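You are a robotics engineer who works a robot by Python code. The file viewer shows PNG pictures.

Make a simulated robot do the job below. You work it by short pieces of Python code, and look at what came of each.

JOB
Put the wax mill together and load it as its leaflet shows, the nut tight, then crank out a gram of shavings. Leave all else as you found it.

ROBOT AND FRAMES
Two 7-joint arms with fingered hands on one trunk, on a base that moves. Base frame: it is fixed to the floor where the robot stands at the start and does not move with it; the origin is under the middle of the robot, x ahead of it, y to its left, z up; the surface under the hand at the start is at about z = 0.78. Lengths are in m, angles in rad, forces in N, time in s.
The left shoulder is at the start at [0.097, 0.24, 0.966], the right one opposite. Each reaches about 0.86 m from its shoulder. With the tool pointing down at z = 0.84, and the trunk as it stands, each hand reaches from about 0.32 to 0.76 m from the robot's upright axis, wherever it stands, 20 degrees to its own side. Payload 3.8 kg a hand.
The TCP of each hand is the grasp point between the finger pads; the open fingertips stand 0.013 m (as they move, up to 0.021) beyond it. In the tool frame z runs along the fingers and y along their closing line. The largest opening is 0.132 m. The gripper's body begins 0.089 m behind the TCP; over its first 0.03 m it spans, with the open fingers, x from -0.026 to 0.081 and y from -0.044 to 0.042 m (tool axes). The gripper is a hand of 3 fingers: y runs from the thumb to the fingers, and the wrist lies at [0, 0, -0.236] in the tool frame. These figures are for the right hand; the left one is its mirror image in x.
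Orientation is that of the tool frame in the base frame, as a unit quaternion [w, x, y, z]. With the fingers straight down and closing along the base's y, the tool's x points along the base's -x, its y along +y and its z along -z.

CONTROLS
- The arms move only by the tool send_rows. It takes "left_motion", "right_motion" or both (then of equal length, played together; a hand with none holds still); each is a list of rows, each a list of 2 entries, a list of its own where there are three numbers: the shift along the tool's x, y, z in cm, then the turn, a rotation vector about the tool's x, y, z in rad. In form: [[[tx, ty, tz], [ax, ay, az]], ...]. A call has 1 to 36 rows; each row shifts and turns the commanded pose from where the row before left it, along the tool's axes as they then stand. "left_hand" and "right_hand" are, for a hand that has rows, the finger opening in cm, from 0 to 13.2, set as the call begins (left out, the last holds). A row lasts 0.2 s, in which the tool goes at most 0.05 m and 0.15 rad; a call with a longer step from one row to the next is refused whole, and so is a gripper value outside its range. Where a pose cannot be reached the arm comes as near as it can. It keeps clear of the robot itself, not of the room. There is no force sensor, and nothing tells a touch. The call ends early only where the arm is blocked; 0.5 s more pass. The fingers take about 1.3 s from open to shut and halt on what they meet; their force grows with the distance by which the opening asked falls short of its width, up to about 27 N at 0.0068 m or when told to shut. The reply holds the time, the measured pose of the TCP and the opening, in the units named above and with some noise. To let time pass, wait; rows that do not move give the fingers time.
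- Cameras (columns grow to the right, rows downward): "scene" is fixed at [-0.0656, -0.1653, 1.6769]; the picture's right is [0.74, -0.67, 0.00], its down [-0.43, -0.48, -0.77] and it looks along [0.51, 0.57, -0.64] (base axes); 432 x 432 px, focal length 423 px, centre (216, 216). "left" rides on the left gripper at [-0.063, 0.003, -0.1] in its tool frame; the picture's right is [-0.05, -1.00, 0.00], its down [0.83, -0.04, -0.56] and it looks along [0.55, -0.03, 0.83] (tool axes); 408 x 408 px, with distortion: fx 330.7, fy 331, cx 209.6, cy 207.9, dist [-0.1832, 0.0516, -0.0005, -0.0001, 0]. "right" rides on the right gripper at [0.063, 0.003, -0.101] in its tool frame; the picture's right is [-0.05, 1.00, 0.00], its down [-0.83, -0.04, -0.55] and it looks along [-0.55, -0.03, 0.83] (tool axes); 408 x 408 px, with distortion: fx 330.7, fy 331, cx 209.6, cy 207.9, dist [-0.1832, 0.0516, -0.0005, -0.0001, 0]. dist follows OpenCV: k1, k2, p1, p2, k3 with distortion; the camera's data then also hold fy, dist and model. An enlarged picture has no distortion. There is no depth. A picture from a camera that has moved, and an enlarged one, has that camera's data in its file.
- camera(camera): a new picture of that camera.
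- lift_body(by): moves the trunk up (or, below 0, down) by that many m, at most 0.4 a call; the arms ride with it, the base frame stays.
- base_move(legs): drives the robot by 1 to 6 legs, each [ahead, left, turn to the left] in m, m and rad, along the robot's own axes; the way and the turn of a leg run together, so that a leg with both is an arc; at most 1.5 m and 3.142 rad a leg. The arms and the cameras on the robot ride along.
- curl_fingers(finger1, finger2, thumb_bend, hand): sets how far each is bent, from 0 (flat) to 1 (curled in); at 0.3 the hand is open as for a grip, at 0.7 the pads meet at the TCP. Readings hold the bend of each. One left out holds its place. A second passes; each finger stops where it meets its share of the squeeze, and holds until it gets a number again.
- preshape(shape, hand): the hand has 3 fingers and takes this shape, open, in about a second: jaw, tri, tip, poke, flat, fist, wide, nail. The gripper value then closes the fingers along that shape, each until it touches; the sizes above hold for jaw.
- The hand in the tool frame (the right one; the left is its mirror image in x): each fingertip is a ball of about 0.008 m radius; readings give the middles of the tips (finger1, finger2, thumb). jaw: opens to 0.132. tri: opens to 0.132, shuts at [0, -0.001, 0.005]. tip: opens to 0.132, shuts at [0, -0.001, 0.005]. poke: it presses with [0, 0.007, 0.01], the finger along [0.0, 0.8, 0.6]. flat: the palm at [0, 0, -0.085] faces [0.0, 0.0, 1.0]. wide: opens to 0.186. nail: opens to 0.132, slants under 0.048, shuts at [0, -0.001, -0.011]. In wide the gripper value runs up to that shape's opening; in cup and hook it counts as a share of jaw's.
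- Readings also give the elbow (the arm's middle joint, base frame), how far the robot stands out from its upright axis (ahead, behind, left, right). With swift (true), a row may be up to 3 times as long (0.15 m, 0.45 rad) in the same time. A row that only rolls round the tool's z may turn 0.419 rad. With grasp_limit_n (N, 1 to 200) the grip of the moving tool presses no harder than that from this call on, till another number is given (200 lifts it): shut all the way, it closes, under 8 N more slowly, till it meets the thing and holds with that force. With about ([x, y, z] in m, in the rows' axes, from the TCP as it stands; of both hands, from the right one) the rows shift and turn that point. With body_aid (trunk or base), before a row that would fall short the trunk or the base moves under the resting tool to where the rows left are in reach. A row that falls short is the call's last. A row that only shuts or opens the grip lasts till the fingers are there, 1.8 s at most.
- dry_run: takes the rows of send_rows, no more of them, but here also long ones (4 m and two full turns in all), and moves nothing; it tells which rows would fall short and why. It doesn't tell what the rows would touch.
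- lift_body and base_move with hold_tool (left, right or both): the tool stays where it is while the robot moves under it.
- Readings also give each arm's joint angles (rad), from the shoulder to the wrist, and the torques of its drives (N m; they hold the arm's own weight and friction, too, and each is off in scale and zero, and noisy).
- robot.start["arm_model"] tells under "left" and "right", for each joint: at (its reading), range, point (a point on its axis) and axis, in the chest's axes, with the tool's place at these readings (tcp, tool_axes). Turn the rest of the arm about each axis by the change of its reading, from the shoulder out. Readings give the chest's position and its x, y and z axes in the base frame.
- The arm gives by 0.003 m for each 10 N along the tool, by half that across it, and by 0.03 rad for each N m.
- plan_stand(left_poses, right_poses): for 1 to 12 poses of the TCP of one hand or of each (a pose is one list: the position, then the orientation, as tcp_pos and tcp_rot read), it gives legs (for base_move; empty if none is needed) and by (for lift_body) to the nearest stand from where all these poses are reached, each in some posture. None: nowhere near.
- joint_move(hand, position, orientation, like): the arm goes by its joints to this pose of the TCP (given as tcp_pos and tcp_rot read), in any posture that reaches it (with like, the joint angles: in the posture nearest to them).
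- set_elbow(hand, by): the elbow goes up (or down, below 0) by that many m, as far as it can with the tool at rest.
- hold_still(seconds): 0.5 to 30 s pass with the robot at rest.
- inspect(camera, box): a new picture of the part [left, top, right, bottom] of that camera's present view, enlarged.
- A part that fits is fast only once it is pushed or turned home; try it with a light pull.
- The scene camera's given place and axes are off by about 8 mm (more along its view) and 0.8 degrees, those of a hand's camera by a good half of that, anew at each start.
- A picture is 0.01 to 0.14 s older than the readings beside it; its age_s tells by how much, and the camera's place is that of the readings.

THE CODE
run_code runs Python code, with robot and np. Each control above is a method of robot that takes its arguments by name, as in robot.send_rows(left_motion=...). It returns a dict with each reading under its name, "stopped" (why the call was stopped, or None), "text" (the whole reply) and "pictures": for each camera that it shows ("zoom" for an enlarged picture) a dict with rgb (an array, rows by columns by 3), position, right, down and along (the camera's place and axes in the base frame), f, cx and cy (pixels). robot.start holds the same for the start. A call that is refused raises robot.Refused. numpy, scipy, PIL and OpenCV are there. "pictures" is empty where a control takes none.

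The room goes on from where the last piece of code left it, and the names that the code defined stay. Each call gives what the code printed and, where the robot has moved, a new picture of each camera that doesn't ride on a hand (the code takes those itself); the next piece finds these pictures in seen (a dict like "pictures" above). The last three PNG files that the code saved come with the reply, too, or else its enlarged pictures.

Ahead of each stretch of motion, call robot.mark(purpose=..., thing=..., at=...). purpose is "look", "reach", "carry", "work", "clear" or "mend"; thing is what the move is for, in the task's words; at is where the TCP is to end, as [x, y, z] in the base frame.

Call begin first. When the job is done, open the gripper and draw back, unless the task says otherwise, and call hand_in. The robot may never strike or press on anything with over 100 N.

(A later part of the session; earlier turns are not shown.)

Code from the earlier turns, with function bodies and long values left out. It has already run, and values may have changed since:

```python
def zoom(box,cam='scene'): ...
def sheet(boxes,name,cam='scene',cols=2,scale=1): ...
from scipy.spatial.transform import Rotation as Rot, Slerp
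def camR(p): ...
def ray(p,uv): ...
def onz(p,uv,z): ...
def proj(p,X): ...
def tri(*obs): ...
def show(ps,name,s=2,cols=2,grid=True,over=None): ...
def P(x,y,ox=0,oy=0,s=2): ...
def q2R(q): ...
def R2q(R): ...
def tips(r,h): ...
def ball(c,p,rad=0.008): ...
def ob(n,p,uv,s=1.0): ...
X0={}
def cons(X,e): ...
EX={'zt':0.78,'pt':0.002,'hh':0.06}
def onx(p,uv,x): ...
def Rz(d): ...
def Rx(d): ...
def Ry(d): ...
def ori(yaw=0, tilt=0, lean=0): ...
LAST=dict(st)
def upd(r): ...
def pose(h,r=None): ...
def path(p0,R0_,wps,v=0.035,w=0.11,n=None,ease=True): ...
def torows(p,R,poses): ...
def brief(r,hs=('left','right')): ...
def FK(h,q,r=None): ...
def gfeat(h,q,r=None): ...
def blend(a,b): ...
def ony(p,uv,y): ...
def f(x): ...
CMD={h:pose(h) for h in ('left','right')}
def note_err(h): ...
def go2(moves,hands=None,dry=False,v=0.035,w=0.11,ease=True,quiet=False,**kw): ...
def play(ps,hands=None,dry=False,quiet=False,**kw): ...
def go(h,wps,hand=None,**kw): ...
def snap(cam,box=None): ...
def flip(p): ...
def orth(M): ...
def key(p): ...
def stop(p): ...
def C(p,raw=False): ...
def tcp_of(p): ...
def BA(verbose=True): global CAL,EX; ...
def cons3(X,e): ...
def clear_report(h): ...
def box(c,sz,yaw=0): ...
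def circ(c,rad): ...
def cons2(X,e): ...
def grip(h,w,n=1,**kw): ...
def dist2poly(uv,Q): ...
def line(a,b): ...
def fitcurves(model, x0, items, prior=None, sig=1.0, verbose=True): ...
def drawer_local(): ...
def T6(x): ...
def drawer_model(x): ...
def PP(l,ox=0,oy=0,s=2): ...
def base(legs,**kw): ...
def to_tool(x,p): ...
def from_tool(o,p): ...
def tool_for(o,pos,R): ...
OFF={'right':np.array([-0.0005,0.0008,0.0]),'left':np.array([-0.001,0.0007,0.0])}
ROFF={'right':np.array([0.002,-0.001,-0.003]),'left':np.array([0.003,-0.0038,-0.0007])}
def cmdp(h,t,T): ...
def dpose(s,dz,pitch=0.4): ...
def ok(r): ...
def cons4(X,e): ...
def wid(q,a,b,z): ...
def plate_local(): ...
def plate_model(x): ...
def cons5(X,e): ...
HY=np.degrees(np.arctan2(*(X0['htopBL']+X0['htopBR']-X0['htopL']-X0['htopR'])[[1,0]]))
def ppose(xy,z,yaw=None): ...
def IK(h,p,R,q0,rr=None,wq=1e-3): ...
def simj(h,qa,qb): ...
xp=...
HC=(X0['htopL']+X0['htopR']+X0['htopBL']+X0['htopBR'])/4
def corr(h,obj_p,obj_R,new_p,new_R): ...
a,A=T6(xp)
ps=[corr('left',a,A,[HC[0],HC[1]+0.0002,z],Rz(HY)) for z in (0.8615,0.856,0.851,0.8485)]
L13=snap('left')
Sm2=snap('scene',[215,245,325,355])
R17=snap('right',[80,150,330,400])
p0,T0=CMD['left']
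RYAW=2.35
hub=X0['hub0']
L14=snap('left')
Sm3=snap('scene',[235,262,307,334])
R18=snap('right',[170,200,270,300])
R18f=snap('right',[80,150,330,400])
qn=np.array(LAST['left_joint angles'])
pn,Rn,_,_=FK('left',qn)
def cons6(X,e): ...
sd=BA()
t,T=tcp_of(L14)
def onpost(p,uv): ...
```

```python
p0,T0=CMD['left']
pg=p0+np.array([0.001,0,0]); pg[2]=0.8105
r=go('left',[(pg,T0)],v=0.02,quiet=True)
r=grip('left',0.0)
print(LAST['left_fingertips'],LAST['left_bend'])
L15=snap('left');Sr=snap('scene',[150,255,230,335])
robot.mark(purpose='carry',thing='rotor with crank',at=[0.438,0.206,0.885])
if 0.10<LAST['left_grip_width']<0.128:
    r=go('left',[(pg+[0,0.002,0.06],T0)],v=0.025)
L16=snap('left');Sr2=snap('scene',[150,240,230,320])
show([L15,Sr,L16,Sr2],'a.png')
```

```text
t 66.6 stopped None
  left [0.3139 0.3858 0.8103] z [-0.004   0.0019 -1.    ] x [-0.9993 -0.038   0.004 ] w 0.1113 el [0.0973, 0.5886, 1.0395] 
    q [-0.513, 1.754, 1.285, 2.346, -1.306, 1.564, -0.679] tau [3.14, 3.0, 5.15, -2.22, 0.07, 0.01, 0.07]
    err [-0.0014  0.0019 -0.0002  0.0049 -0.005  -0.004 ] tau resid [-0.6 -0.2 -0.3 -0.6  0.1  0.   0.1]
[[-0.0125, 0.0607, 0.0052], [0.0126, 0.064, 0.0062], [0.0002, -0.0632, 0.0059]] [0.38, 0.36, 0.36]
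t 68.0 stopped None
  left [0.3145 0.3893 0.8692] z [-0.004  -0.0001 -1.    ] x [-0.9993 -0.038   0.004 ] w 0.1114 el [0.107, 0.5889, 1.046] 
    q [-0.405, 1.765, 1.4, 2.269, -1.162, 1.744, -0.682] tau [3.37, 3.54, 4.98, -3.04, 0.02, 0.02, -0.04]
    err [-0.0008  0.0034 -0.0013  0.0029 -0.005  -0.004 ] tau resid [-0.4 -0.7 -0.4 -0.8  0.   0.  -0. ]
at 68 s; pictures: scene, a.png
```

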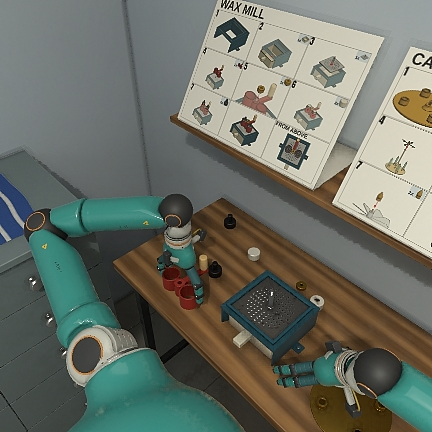

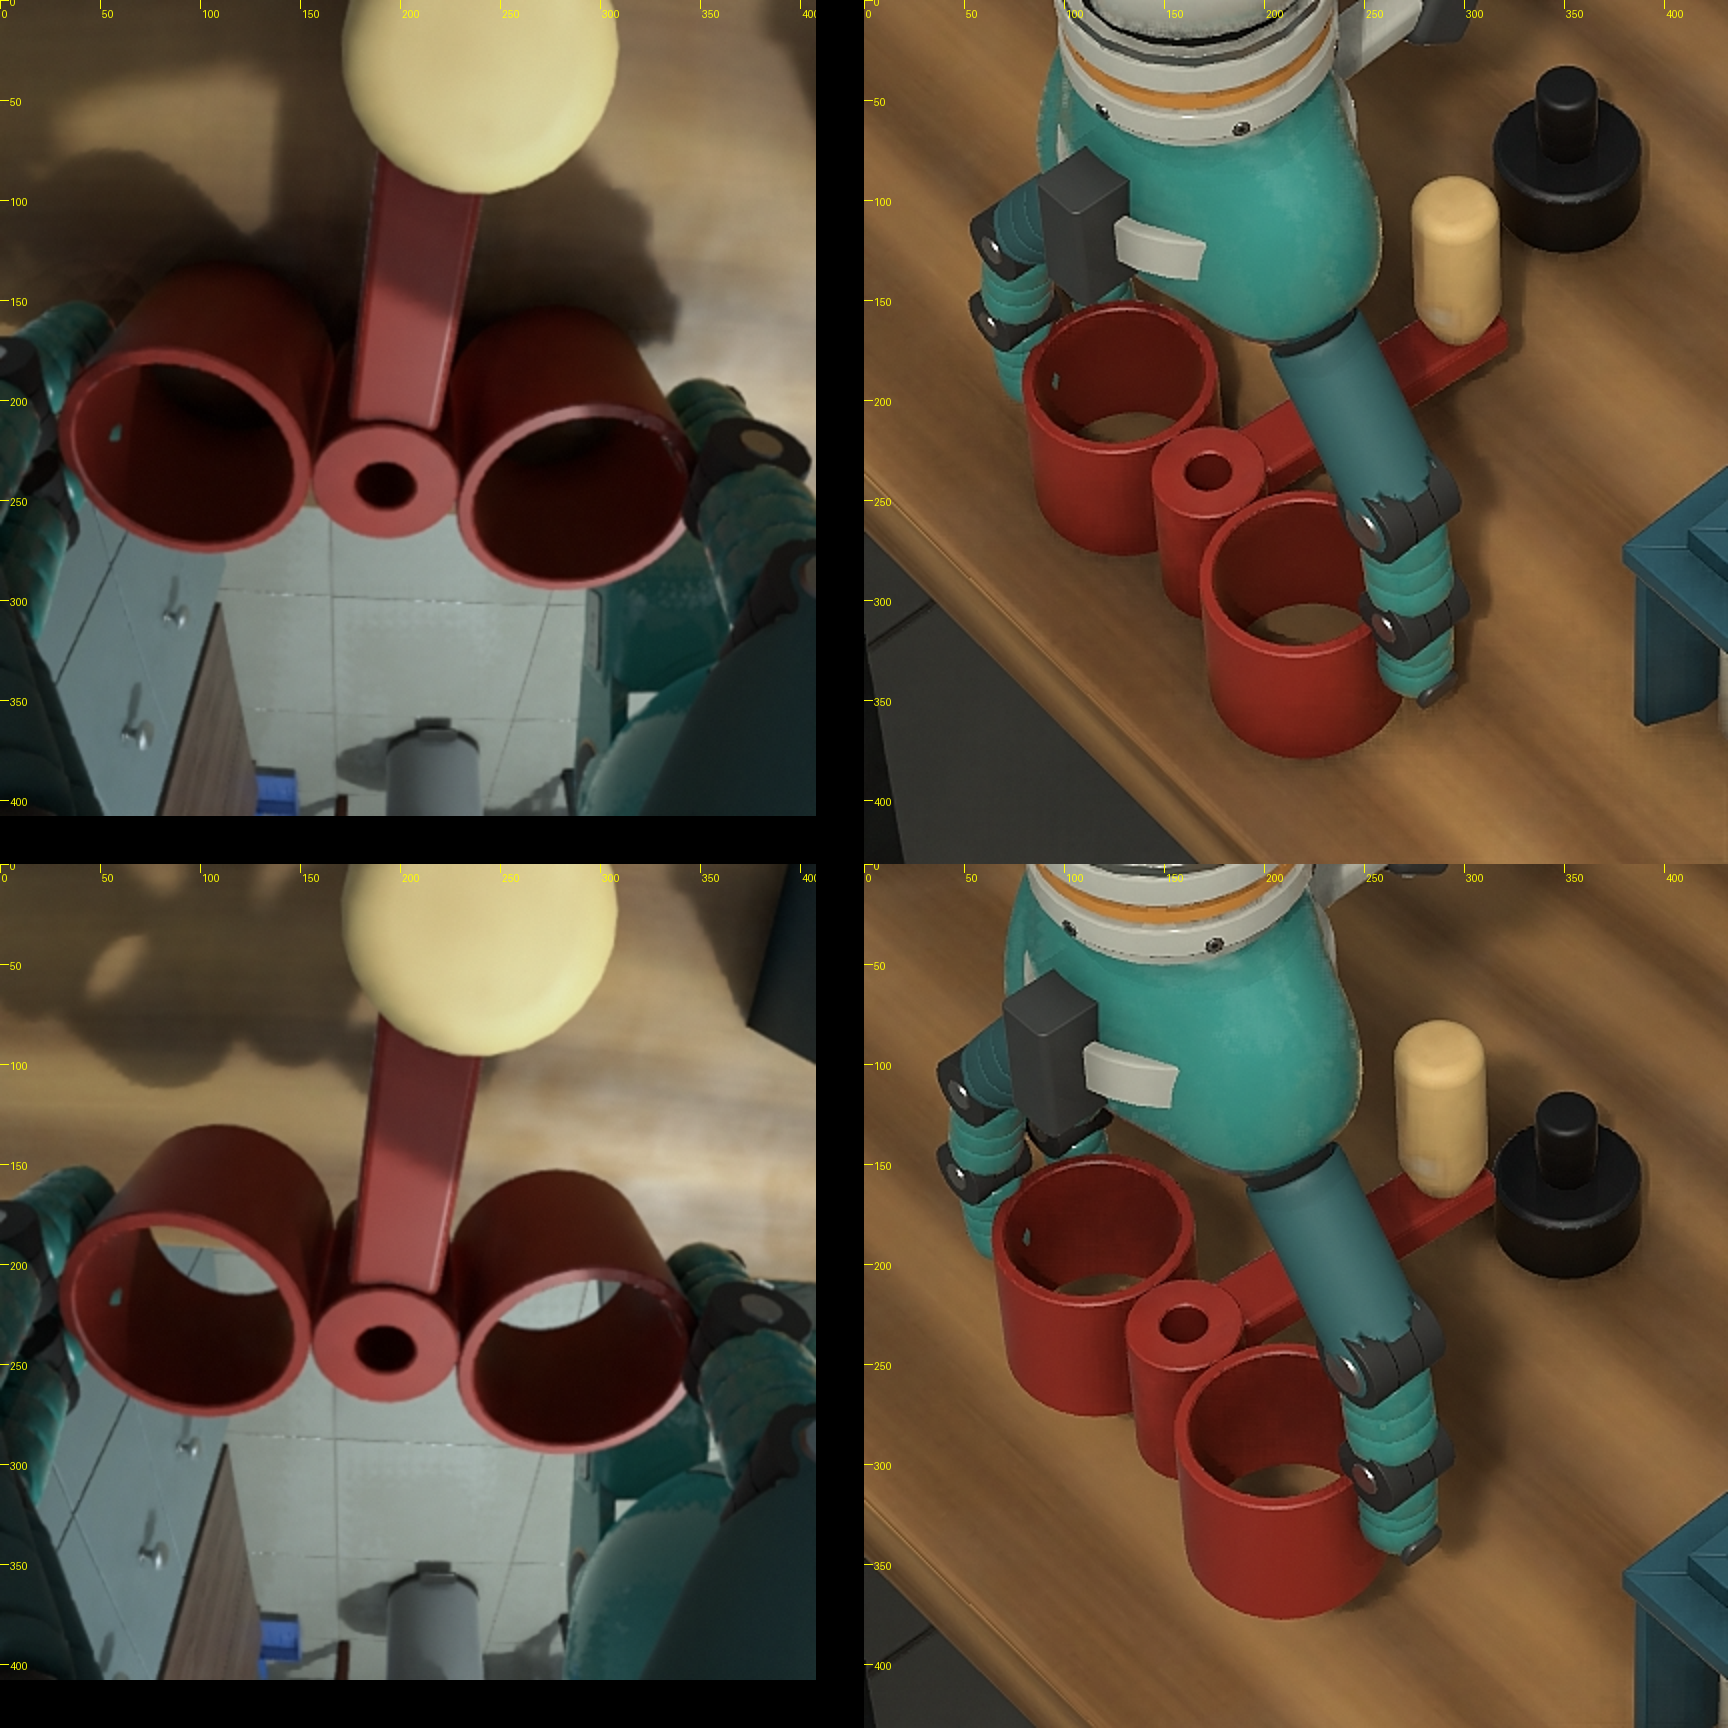

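```python
qn=np.array(LAST['left_joint angles']); Tt=ori(5,0)
for pt in ([0.335,0.375,0.95],):
  for j1 in (2.4,2.7):
    g=qn.copy(); g[0]=j1; g[1]=1.85; g[2]=qn[2]-(j1-qn[0])
    q,e=IK('left',np.array(pt),Tt,g,wq=np.array([1e-2,1e-4,1e-4,1e-4,1e-4,1e-4,1e-4])); print(j1,q,e); simj('left',qn,q)
```

```text
2.4 [ 2.4     1.9458 -1.1963  2.1943 -1.0038  1.8929 -0.5975] 1.74070975269894e-08
  0.00 [0.314 0.388 0.871] z [-0.  0. -1.] el [0.1  0.59 1.04] wr [0.315 0.388 1.107]
  0.12 [0.321 0.378 0.87 ] z [-0.01 -0.01 -1.  ] el [0.12 0.59 1.04] wr [0.324 0.38  1.106]
  0.25 [0.328 0.37  0.873] z [-0.02 -0.01 -1.  ] el [0.14 0.58 1.04] wr [0.332 0.372 1.11 ]
  0.38 [0.335 0.365 0.882] z [-0.02  0.01 -1.  ] el [0.15 0.58 1.04] wr [0.34  0.363 1.118]
  0.50 [0.34  0.364 0.893] z [-0.02  0.03 -1.  ] el [0.16 0.58 1.05] wr [0.344 0.358 1.13 ]
  0.62 [0.344 0.366 0.908] z [-0.01  0.04 -1.  ] el [0.16 0.57 1.06] wr [0.346 0.356 1.144]
  0.75 [0.344 0.369 0.923] z [-0.01  0.04 -1.  ] el [0.15 0.57 1.07] wr [0.345 0.359 1.159]
  0.88 [0.341 0.373 0.938] z [-0.    0.03 -1.  ] el [0.15 0.57 1.08] wr [0.341 0.366 1.174]
  1.00 [0.335 0.375 0.95 ] z [-0. -0. -1.] el [0.14 0.57 1.08] wr [0.335 0.375 1.186]
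2.7 [ 2.7     1.9449 -1.5031  2.1987 -1.0247  1.8984 -0.5934] 1.6324846734860605e-08
  0.00 [0.314 0.388 0.871] z [-0.  0. -1.] el [0.1  0.59 1.04] wr [0.315 0.388 1.107]
  0.12 [0.322 0.377 0.869] z [-0.01 -0.01 -1.  ] el [0.12 0.59 1.04] wr [0.324 0.38  1.105]
  0.25 [0.33  0.369 0.872] z [-0.02 -0.   -1.  ] el [0.14 0.58 1.04] wr [0.334 0.37  1.108]
  0.38 [0.338 0.365 0.881] z [-0.02  0.02 -1.  ] el [0.15 0.58 1.04] wr [0.342 0.362 1.117]
  0.50 [0.344 0.365 0.894] z [-0.01  0.04 -1.  ] el [0.16 0.58 1.05] wr [0.347 0.356 1.13 ]
  0.62 [0.347 0.367 0.909] z [-0.01  0.05 -1.  ] el [0.16 0.57 1.06] wr [0.349 0.355 1.145]
  0.75 [0.346 0.371 0.925] z [-0.    0.05 -1.  ] el [0.16 0.57 1.07] wr [0.347 0.359 1.161]
  0.88 [0.342 0.374 0.939] z [ 0.    0.03 -1.  ] el [0.15 0.57 1.08] wr [0.342 0.366 1.175]
  1.00 [0.335 0.375 0.95 ] z [-0. -0. -1.] el [0.14 0.57 1.08] wr [0.335 0.375 1.186]
at 68 s; pictures: none, as the robot has not moved
```

```python
g=qn.copy(); g[0]=2.5; g[1]=1.85; g[2]=qn[2]-(2.5-qn[0])
pt=np.array([0.335,0.375,0.95])
q,e=IK('left',pt,Tt,g,wq=np.array([1e-2,1e-4,1e-4,1e-4,1e-4,1e-4,1e-4]))
r=upd(robot.joint_move(hand='left',position=pt.tolist(),orientation=[float(v) for v in R2q(Tt)],like=q.tolist()))
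brief(r); CMD['left']=(pt,Tt); print(note_err('left')); clear_report('left');clear_report('right')
L17=snap('left');L17a=snap('left',[20,110,220,310]);L17b=snap('left',[170,120,370,320]);Sr3=snap('scene',[160,205,240,285])
show([L17,Sr3,L17a,L17b],'a.png')
```

```text
Traceback (most recent call last):
  File "code59", line 5, in <module>
    r=upd(robot.joint_move(hand='left',position=pt.tolist(),orientation=[float(v) for v in R2q(Tt)],like=q.tolist()))
          ~~~~~~~~~~~~~~~~^^^^^^^^^^^^^^^^^^^^^^^^^^^^^^^^^^^^^^^^^^^^^^^^^^^^^^^^^^^^^^^^^^^^^^^^^^^^^^^^^^^^^^^^^^
Refused: it found no way there; nothing moved
at 68 s; pictures: scene
```

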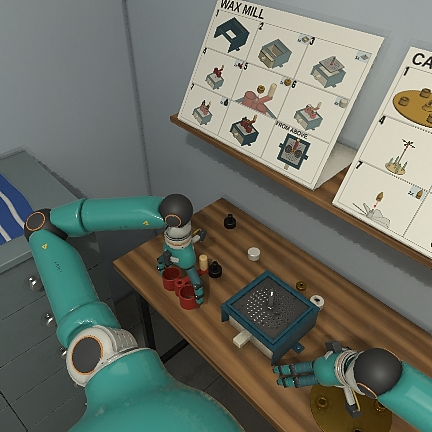

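```python
done=False
for pt,j1 in [([0.335,0.385,0.93],2.5),([0.335,0.385,0.93],2.2),([0.35,0.39,0.92],2.6),([0.35,0.39,0.92],2.2),([0.36,0.36,0.95],2.6),([0.36,0.36,0.95],2.3),([0.38,0.33,0.95],2.6)]:
    pt=np.array(pt); g=qn.copy(); g[0]=j1; g[1]=1.8; g[2]=qn[2]-(j1-qn[0])
    q,e=IK('left',pt,Tt,g,wq=np.array([1e-2,1e-4,1e-4,1e-4,1e-4,1e-4,1e-4]))
    tr=np.array([FK('left',qn+(q-qn)*t)[0] for t in np.linspace(0,1,9)])
    print(pt,q,'min z',tr[:,2].min().round(3),'min y',tr[:,1].min().round(3),'max x',tr[:,0].max().round(3))
    try:
        r=upd(robot.joint_move(hand='left',position=pt.tolist(),orientation=[float(v) for v in R2q(Tt)],like=q.tolist())); done=True; break
    except robot.Refused as ex: print('  refused',ex)
if done:
    brief(r); CMD['left']=(pt,Tt); print(note_err('left')); clear_report('left');clear_report('right')
    L17=snap('left');L17a=snap('left',[20,110,220,310]);L17b=snap('left',[170,120,370,320]);Sr3=snap('scene',[160,205,240,285])
    show([L17,Sr3,L17a,L17b],'a.png')
```

```text
[0.335 0.385 0.93 ] [ 2.5     1.9928 -1.3673  2.2266 -1.0569  1.8498 -0.6436] min z 0.867 min y 0.367 max x 0.345
  refused it found no way there; nothing moved
[0.335 0.385 0.93 ] [ 2.2     2.     -1.0713  2.2197 -1.0316  1.8292 -0.6569] min z 0.868 min y 0.366 max x 0.342
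  refused it found no way there; nothing moved
[0.35 0.39 0.92] [ 2.6     1.9769 -1.5247  2.196  -1.111   1.8233 -0.6772] min z 0.866 min y 0.369 max x 0.356
  refused it found no way there; nothing moved
[0.35 0.39 0.92] [ 2.2     1.9818 -1.1254  2.1895 -1.0781  1.8025 -0.689 ] min z 0.867 min y 0.368 max x 0.353
  refused it found no way there; nothing moved
[0.36 0.36 0.95] [ 2.6     1.8553 -1.4347  2.1411 -1.0426  1.8627 -0.577 ] min z 0.868 min y 0.356 max x 0.363
t 74.0 stopped None
  left [0.3596 0.3605 0.9491] z [-0.0002  0.004  -1.    ] x [-0.9961 -0.0879 -0.0002] w 0.1104 el [0.1715, 0.5669, 1.0855] 
    q [2.402, 1.848, -1.232, 2.145, -1.042, 1.869, -0.565] tau [7.01, -1.64, 5.58, -3.42, 0.07, 0.05, -0.02]
  right [0.3742 0.0339 0.8901] z [ 0.1996  0.5372 -0.8195] x [-0.2817 -0.7696 -0.5731] w 0.1315 el [0.3234, -0.3904, 1.0916] 
    q [2.342, 1.278, -1.302, 2.41, 1.658, -0.974, -1.037] tau [10.59, 1.24, 5.72, -3.62, -0.17, 0.46, -0.03]
[-0.0004  0.0005 -0.0009  0.004   0.0002  0.0008]
  elbow [0.1692 0.5672 1.0844] wrist [0.3593 0.3595 1.1852] forearm axis to shelf 0.141 to rod 0.782
  elbow [ 0.323  -0.3921  1.088 ] wrist [ 0.3258 -0.093   1.0837] forearm axis to shelf 0.185 to rod 0.098
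at 74 s; pictures: scene, a.png
```

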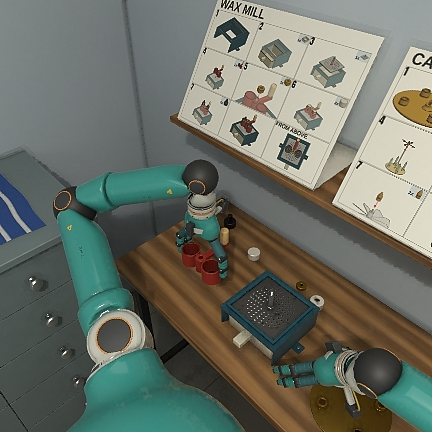

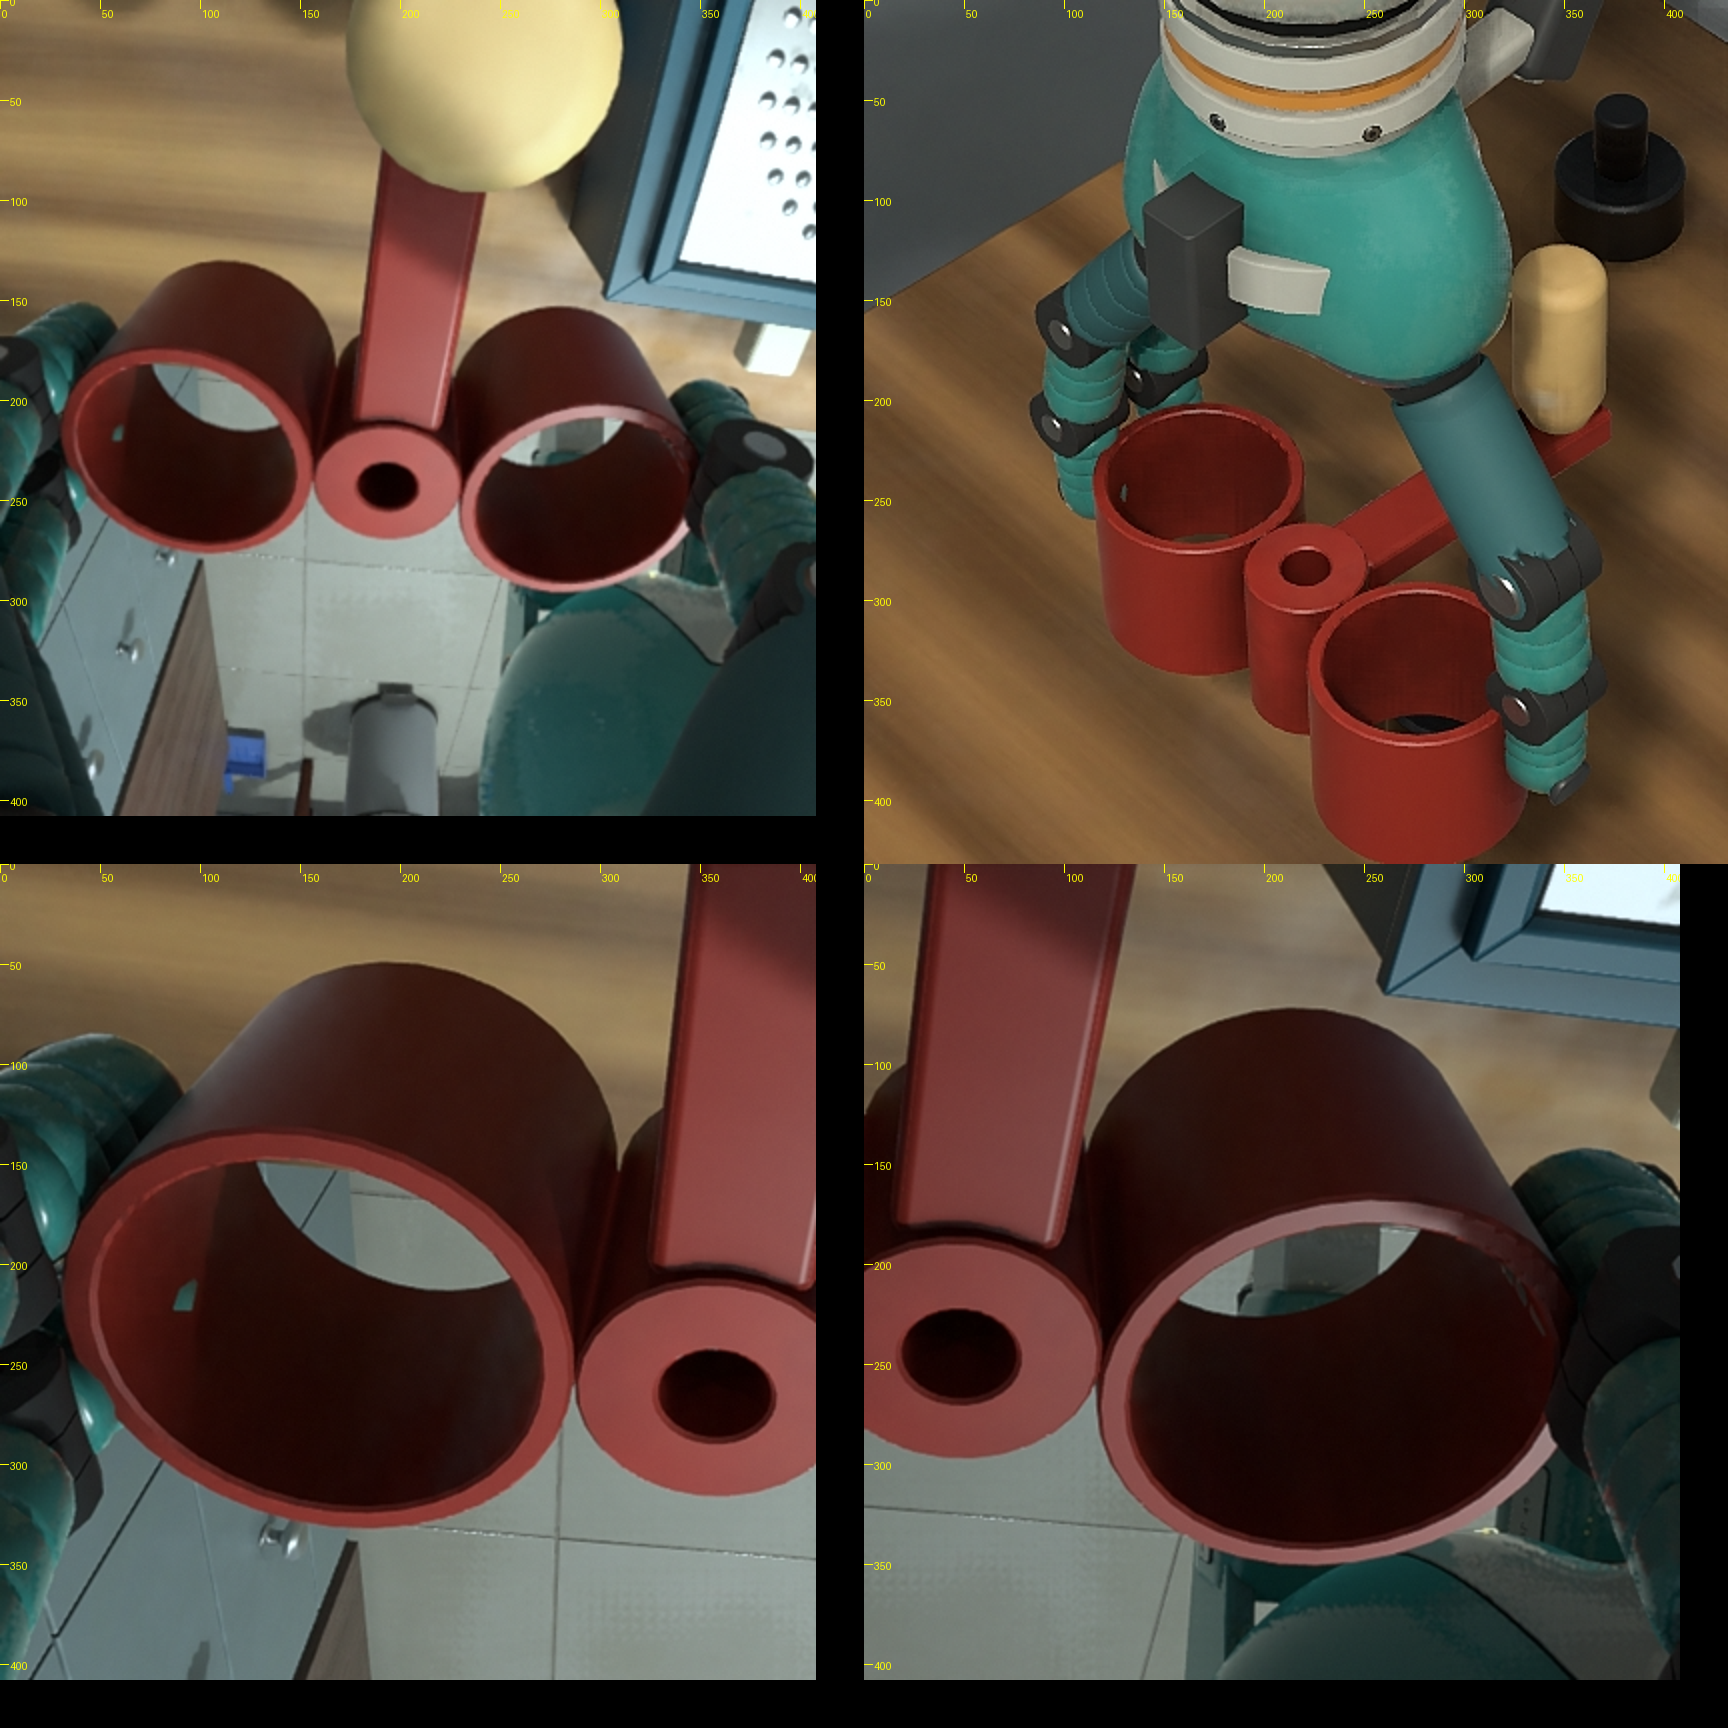

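```python
def rotor_local():
    d={'hole':circ([0,0,0.0398],0.006),'hub':circ([0,0,0.0396],0.0133),'hubB':circ([0,0,0],0.0133),'hubc':np.array([[0,0,0.0398]]),'knob':np.array([[0.074,0,0.0812]])}
    for n,y in (('L',0.037),('R',-0.037)):
        d['o'+n]=circ([0,y,0.0385],0.0232);d['i'+n]=circ([0,y,0.0389],0.0205);d['b'+n]=circ([0,y,0.0003],0.0232);d['bi'+n]=circ([0,y,0],0.0205);d['c'+n]=np.array([[0,y,0.0389]])
    return d
RL=rotor_local()
def rotor_model(x):
    t,R=T6(x); return {k:v@R.T+t for k,v in RL.items()}
ob('htopL',L17b,P(1383,993,864,864),1);ob('roFL',L17b,P(1474,959,864,864),1);ob('htopL',L17,P(608,297),0.6)
ob('w2',Sr3,P(1621,109,864),2);ob('w2',R18,P(199,1445,0,864),2)
sd=BA(False)
xr=fitcurves(rotor_model,[0.36,0.36,0.92,0,0,0],[
 (L17a,'oL',PP([(64,1290),(290,1126),(575,1370),(370,1528)],0,864)),(L17a,'bL',PP([(385,962),(500,990),(590,1080),(290,1000)],0,864)),(L17a,'biL',PP([(440,1291),(330,1258),(275,1200)],0,864)),
 (L17a,'hubc',PP([(716,1396)],0,864)),(L17b,'hubc',PP([(960,1356)],864,864)),(L17b,'hub',PP([(965,1458),(1101,1350)],864,864)),
 (L17b,'oR',PP([(1098,1400),(1310,1564),(1370,1195)],864,864)),(L17b,'bR',PP([(1295,1008),(1190,1035),(1110,1105),(1400,1040)],864,864)),(L17b,'biR',PP([(1260,1317),(1360,1287),(1405,1248)],864,864)),
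 (Sr3,'hubc',PP([(1305,566)],864)),(Sr3,'cL',PP([(1198,478)],864)),(Sr3,'knob',PP([(1560,272)],864)),(Sr3,'bL',PP([(1200,675),(1140,660)],864)),(Sr3,'oR',PP([(1420,747),(1308,665)],864))])
print(np.degrees(xr[3:])); orr=to_tool(xr,L17); print(orr[0], tcp_of(L17)[0]-CMD['left'][0],Rot.from_matrix(tcp_of(L17)[1]@CMD['left'][1].T).as_rotvec(), X0['w2'])
show([C(L17),C(Sr3)],'a.png',over=list(rotor_model(xr).values()))
OFF['left']=np.array([-0.0006,0.0008,-0.0007]);ROFF['left']=np.array([0.003,-0.001,0.0])
PO=X0['post'].copy()
def rpose(xy,z,yaw=1.5): return cmdp('left',*tool_for(orr,[xy[0],xy[1],z],Rz(yaw)))
print(rpose(PO,0.917))
```

```text
fit [0.3534 0.3595 0.921  0.0004 0.0003 0.0005] 
 sd [0.0002 0.0001 0.0002 0.003  0.0037 0.0028] rms 1.08 max 3.8
[0.0222 0.0191 0.0294]
[ 0.0073 -0.0005  0.0283] [ 0.0006  0.0004 -0.0007] [0.0046 0.0007 0.0007] [0.6164 0.5392 0.824 ]
(array([0.4462, 0.2063, 0.946 ]), array([[-0.9935, -0.1135, -0.0015],
       [-0.1135,  0.9935,  0.001 ],
       [ 0.0014,  0.0012, -1.    ]]))
at 74 s; pictures: a.png
```

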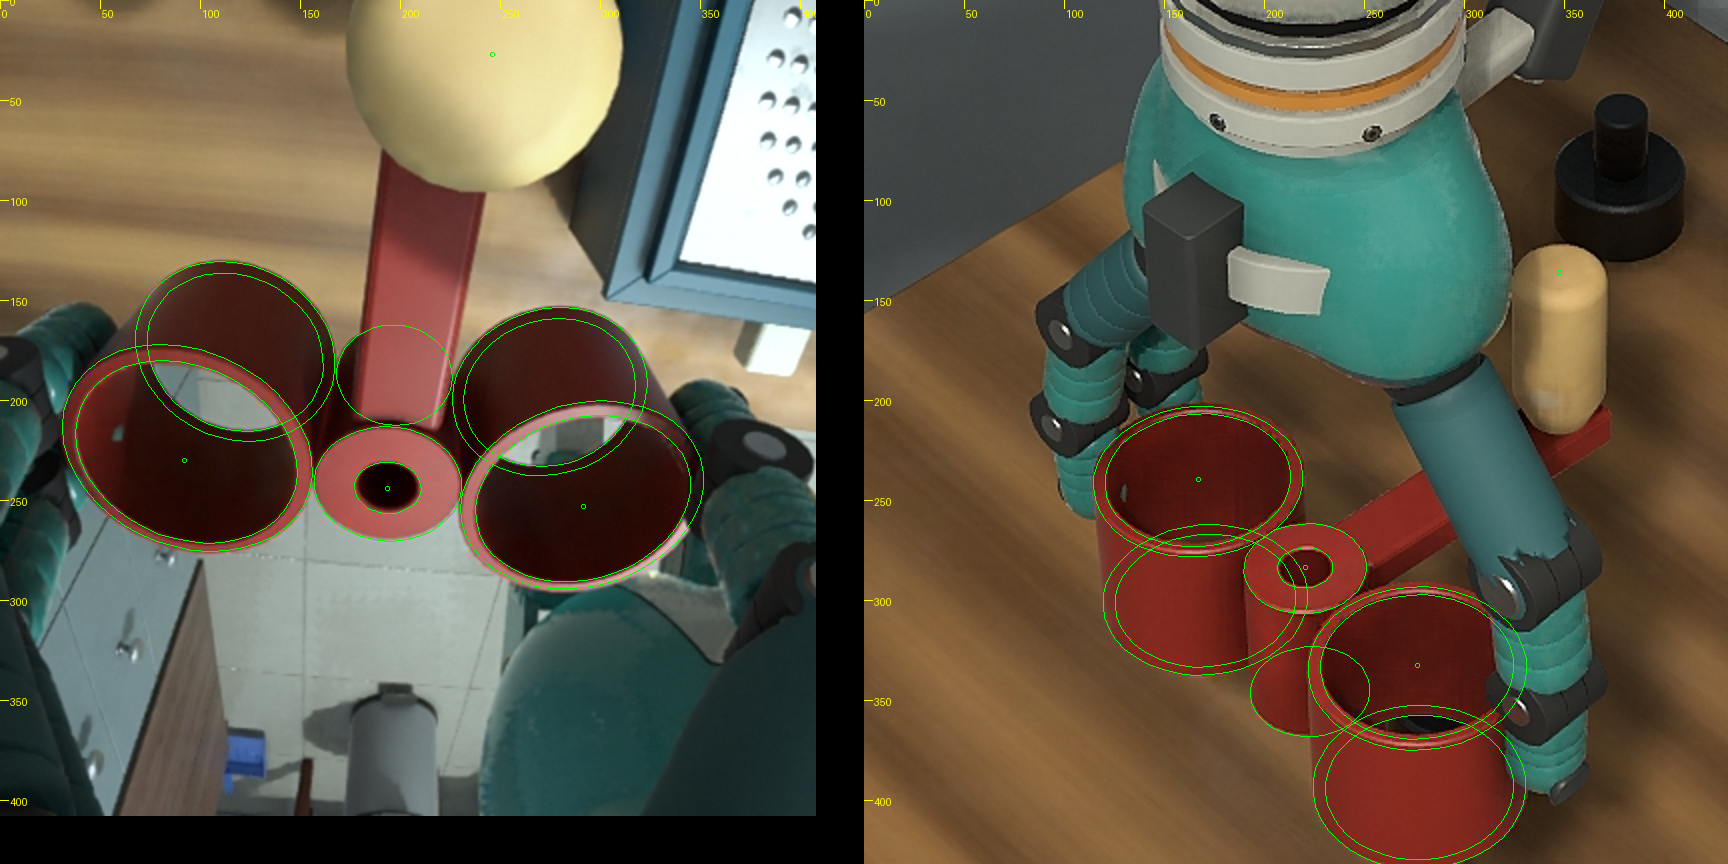

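```python
robot.mark(purpose='carry',thing='rotor with crank',at=rpose(PO,0.857)[0].tolist())
wp=[rpose([0.41,0.27],0.927,1),rpose(PO,0.9165)]
rr=go('left',wp,dry=True)
if ok(rr):
    r=go('left',wp,v=0.03); clear_report('left')
    L18=snap('left');Sm4=snap('scene',[232,245,312,325]);R19=snap('right',[140,215,300,375]);R19f=snap('right',[80,150,330,400])
    xq=from_tool(orr,L18)
    show([C(L18),C(Sm4),C(R19),C(R19f)],'a.png',over=[rotor_model(xq)[k] for k in('hole','hubB','bL','bR','knob')]+[circ(PO,0.003)])
    print(xq[:3]-PO,np.degrees(xq[3:]))
```

```text
8 every row is in reach
left fingertips at the last pose, as now bent (base frame): [[0.451, 0.268, 0.94], [0.427, 0.269, 0.94], [0.453, 0.143, 0.941]]
t 76.1 stopped None
  left [0.4463 0.2054 0.9466] z [-0.0002  0.004  -1.    ] x [-0.9937 -0.1119 -0.0002] w 0.1104 el [0.3099, 0.4633, 1.1153] 
    q [2.506, 1.297, -1.37, 1.883, -1.101, 1.752, -0.279] tau [12.11, 0.6, 6.34, -3.17, -0.09, -0.13, -0.08]
    err [ 0.0001 -0.0009  0.0011  0.003  -0.0013 -0.0017] tau resid [ 0.  -0.5  0.4 -0.6 -0.1 -0.1 -0.1]
  elbow [0.3105 0.4635 1.1166] wrist [0.4459 0.2051 1.1821] forearm axis to shelf 0.054 to rod 0.626
[-0.0001 -0.0012  0.0085] [1.3883 0.0146 0.0205]
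at 76 s; pictures: scene, a.png
```

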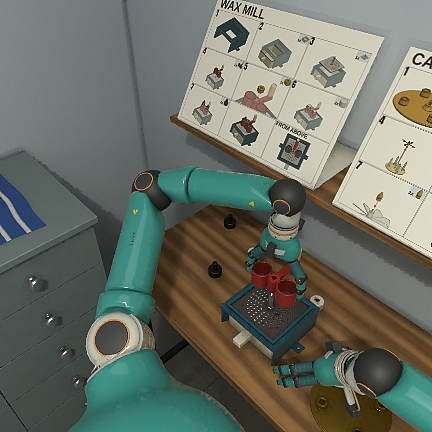

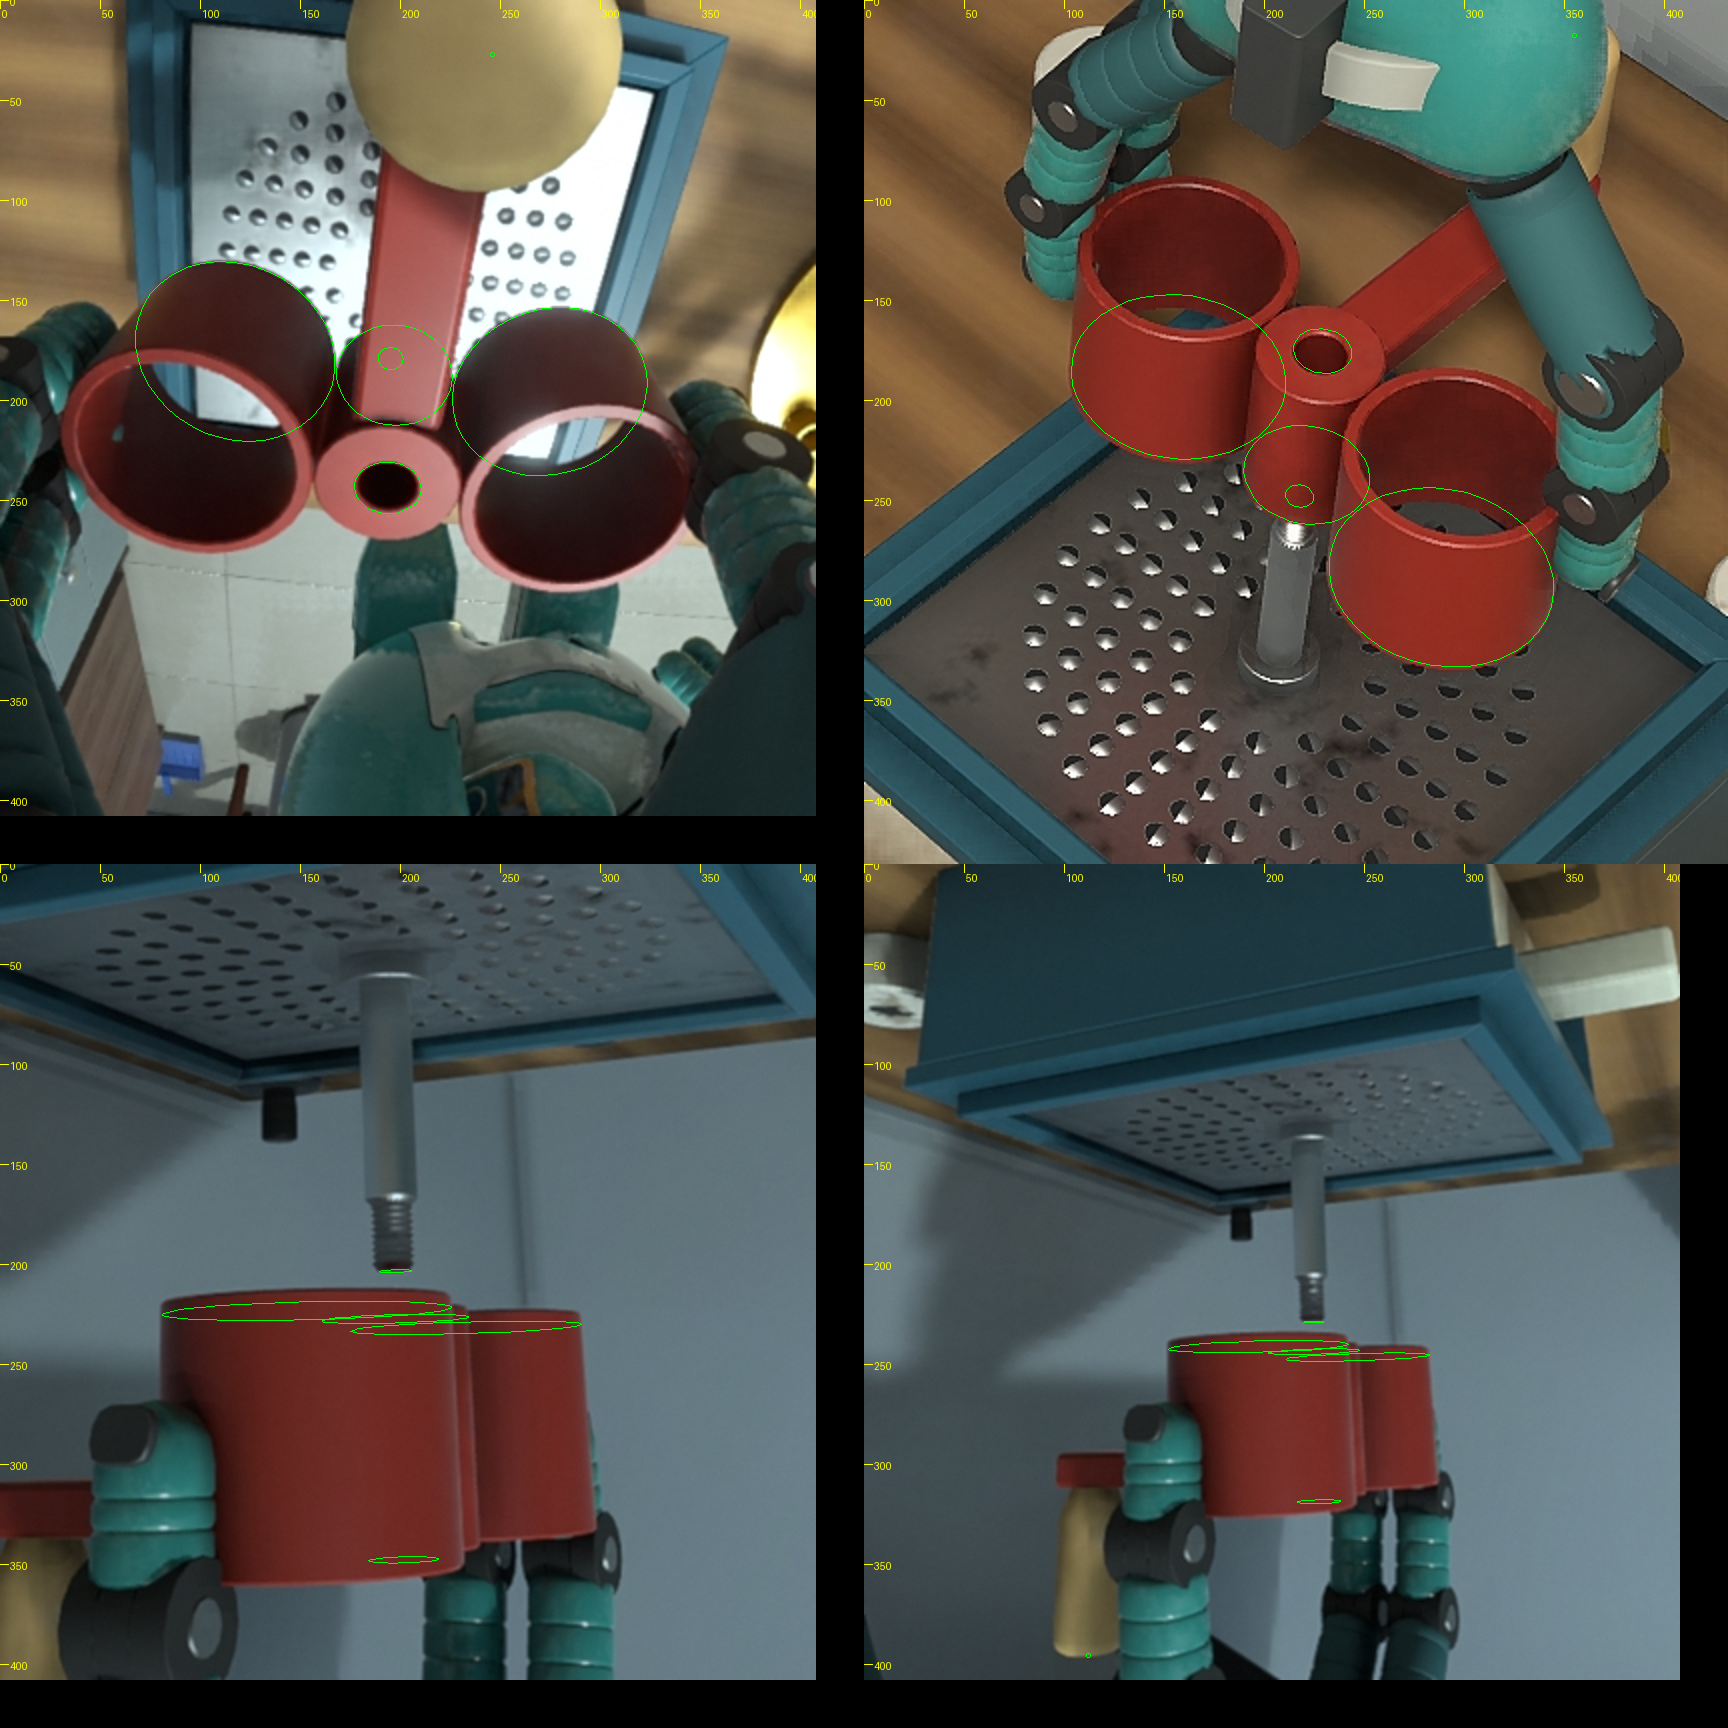

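```python
p0,T0=CMD['left']; p0=p0+np.array([0.0001,0.0007,0])
r=play({'left':[(p0-[0,0,d],T0) for d in (0.003,0.009,0.016,0.023,0.032,0.042,0.051,0.056,0.059)]})
L19=snap('left');Sm5=snap('scene',[232,255,312,335]);R20=snap('right',[140,185,300,345])
show([L19,Sm5,R20],'a.png')
```

```text
t 78.2 stopped None
  left [0.4458 0.2058 0.8865] z [-0.0001  0.002  -1.    ] x [-0.9937 -0.1119 -0.0001] w 0.1103 el [0.3127, 0.4717, 1.0963] 
    q [2.396, 1.316, -1.41, 1.986, -1.196, 1.627, -0.257] tau [12.9, 1.23, 5.71, -2.83, -0.04, -0.15, 0.01]
    err [-0.0005 -0.0012 -0.      0.001  -0.0014 -0.0017] tau resid [ 0.8 -0.4 -0.5 -0.7 -0.  -0.2  0. ]
at 78 s; pictures: scene, a.png
```

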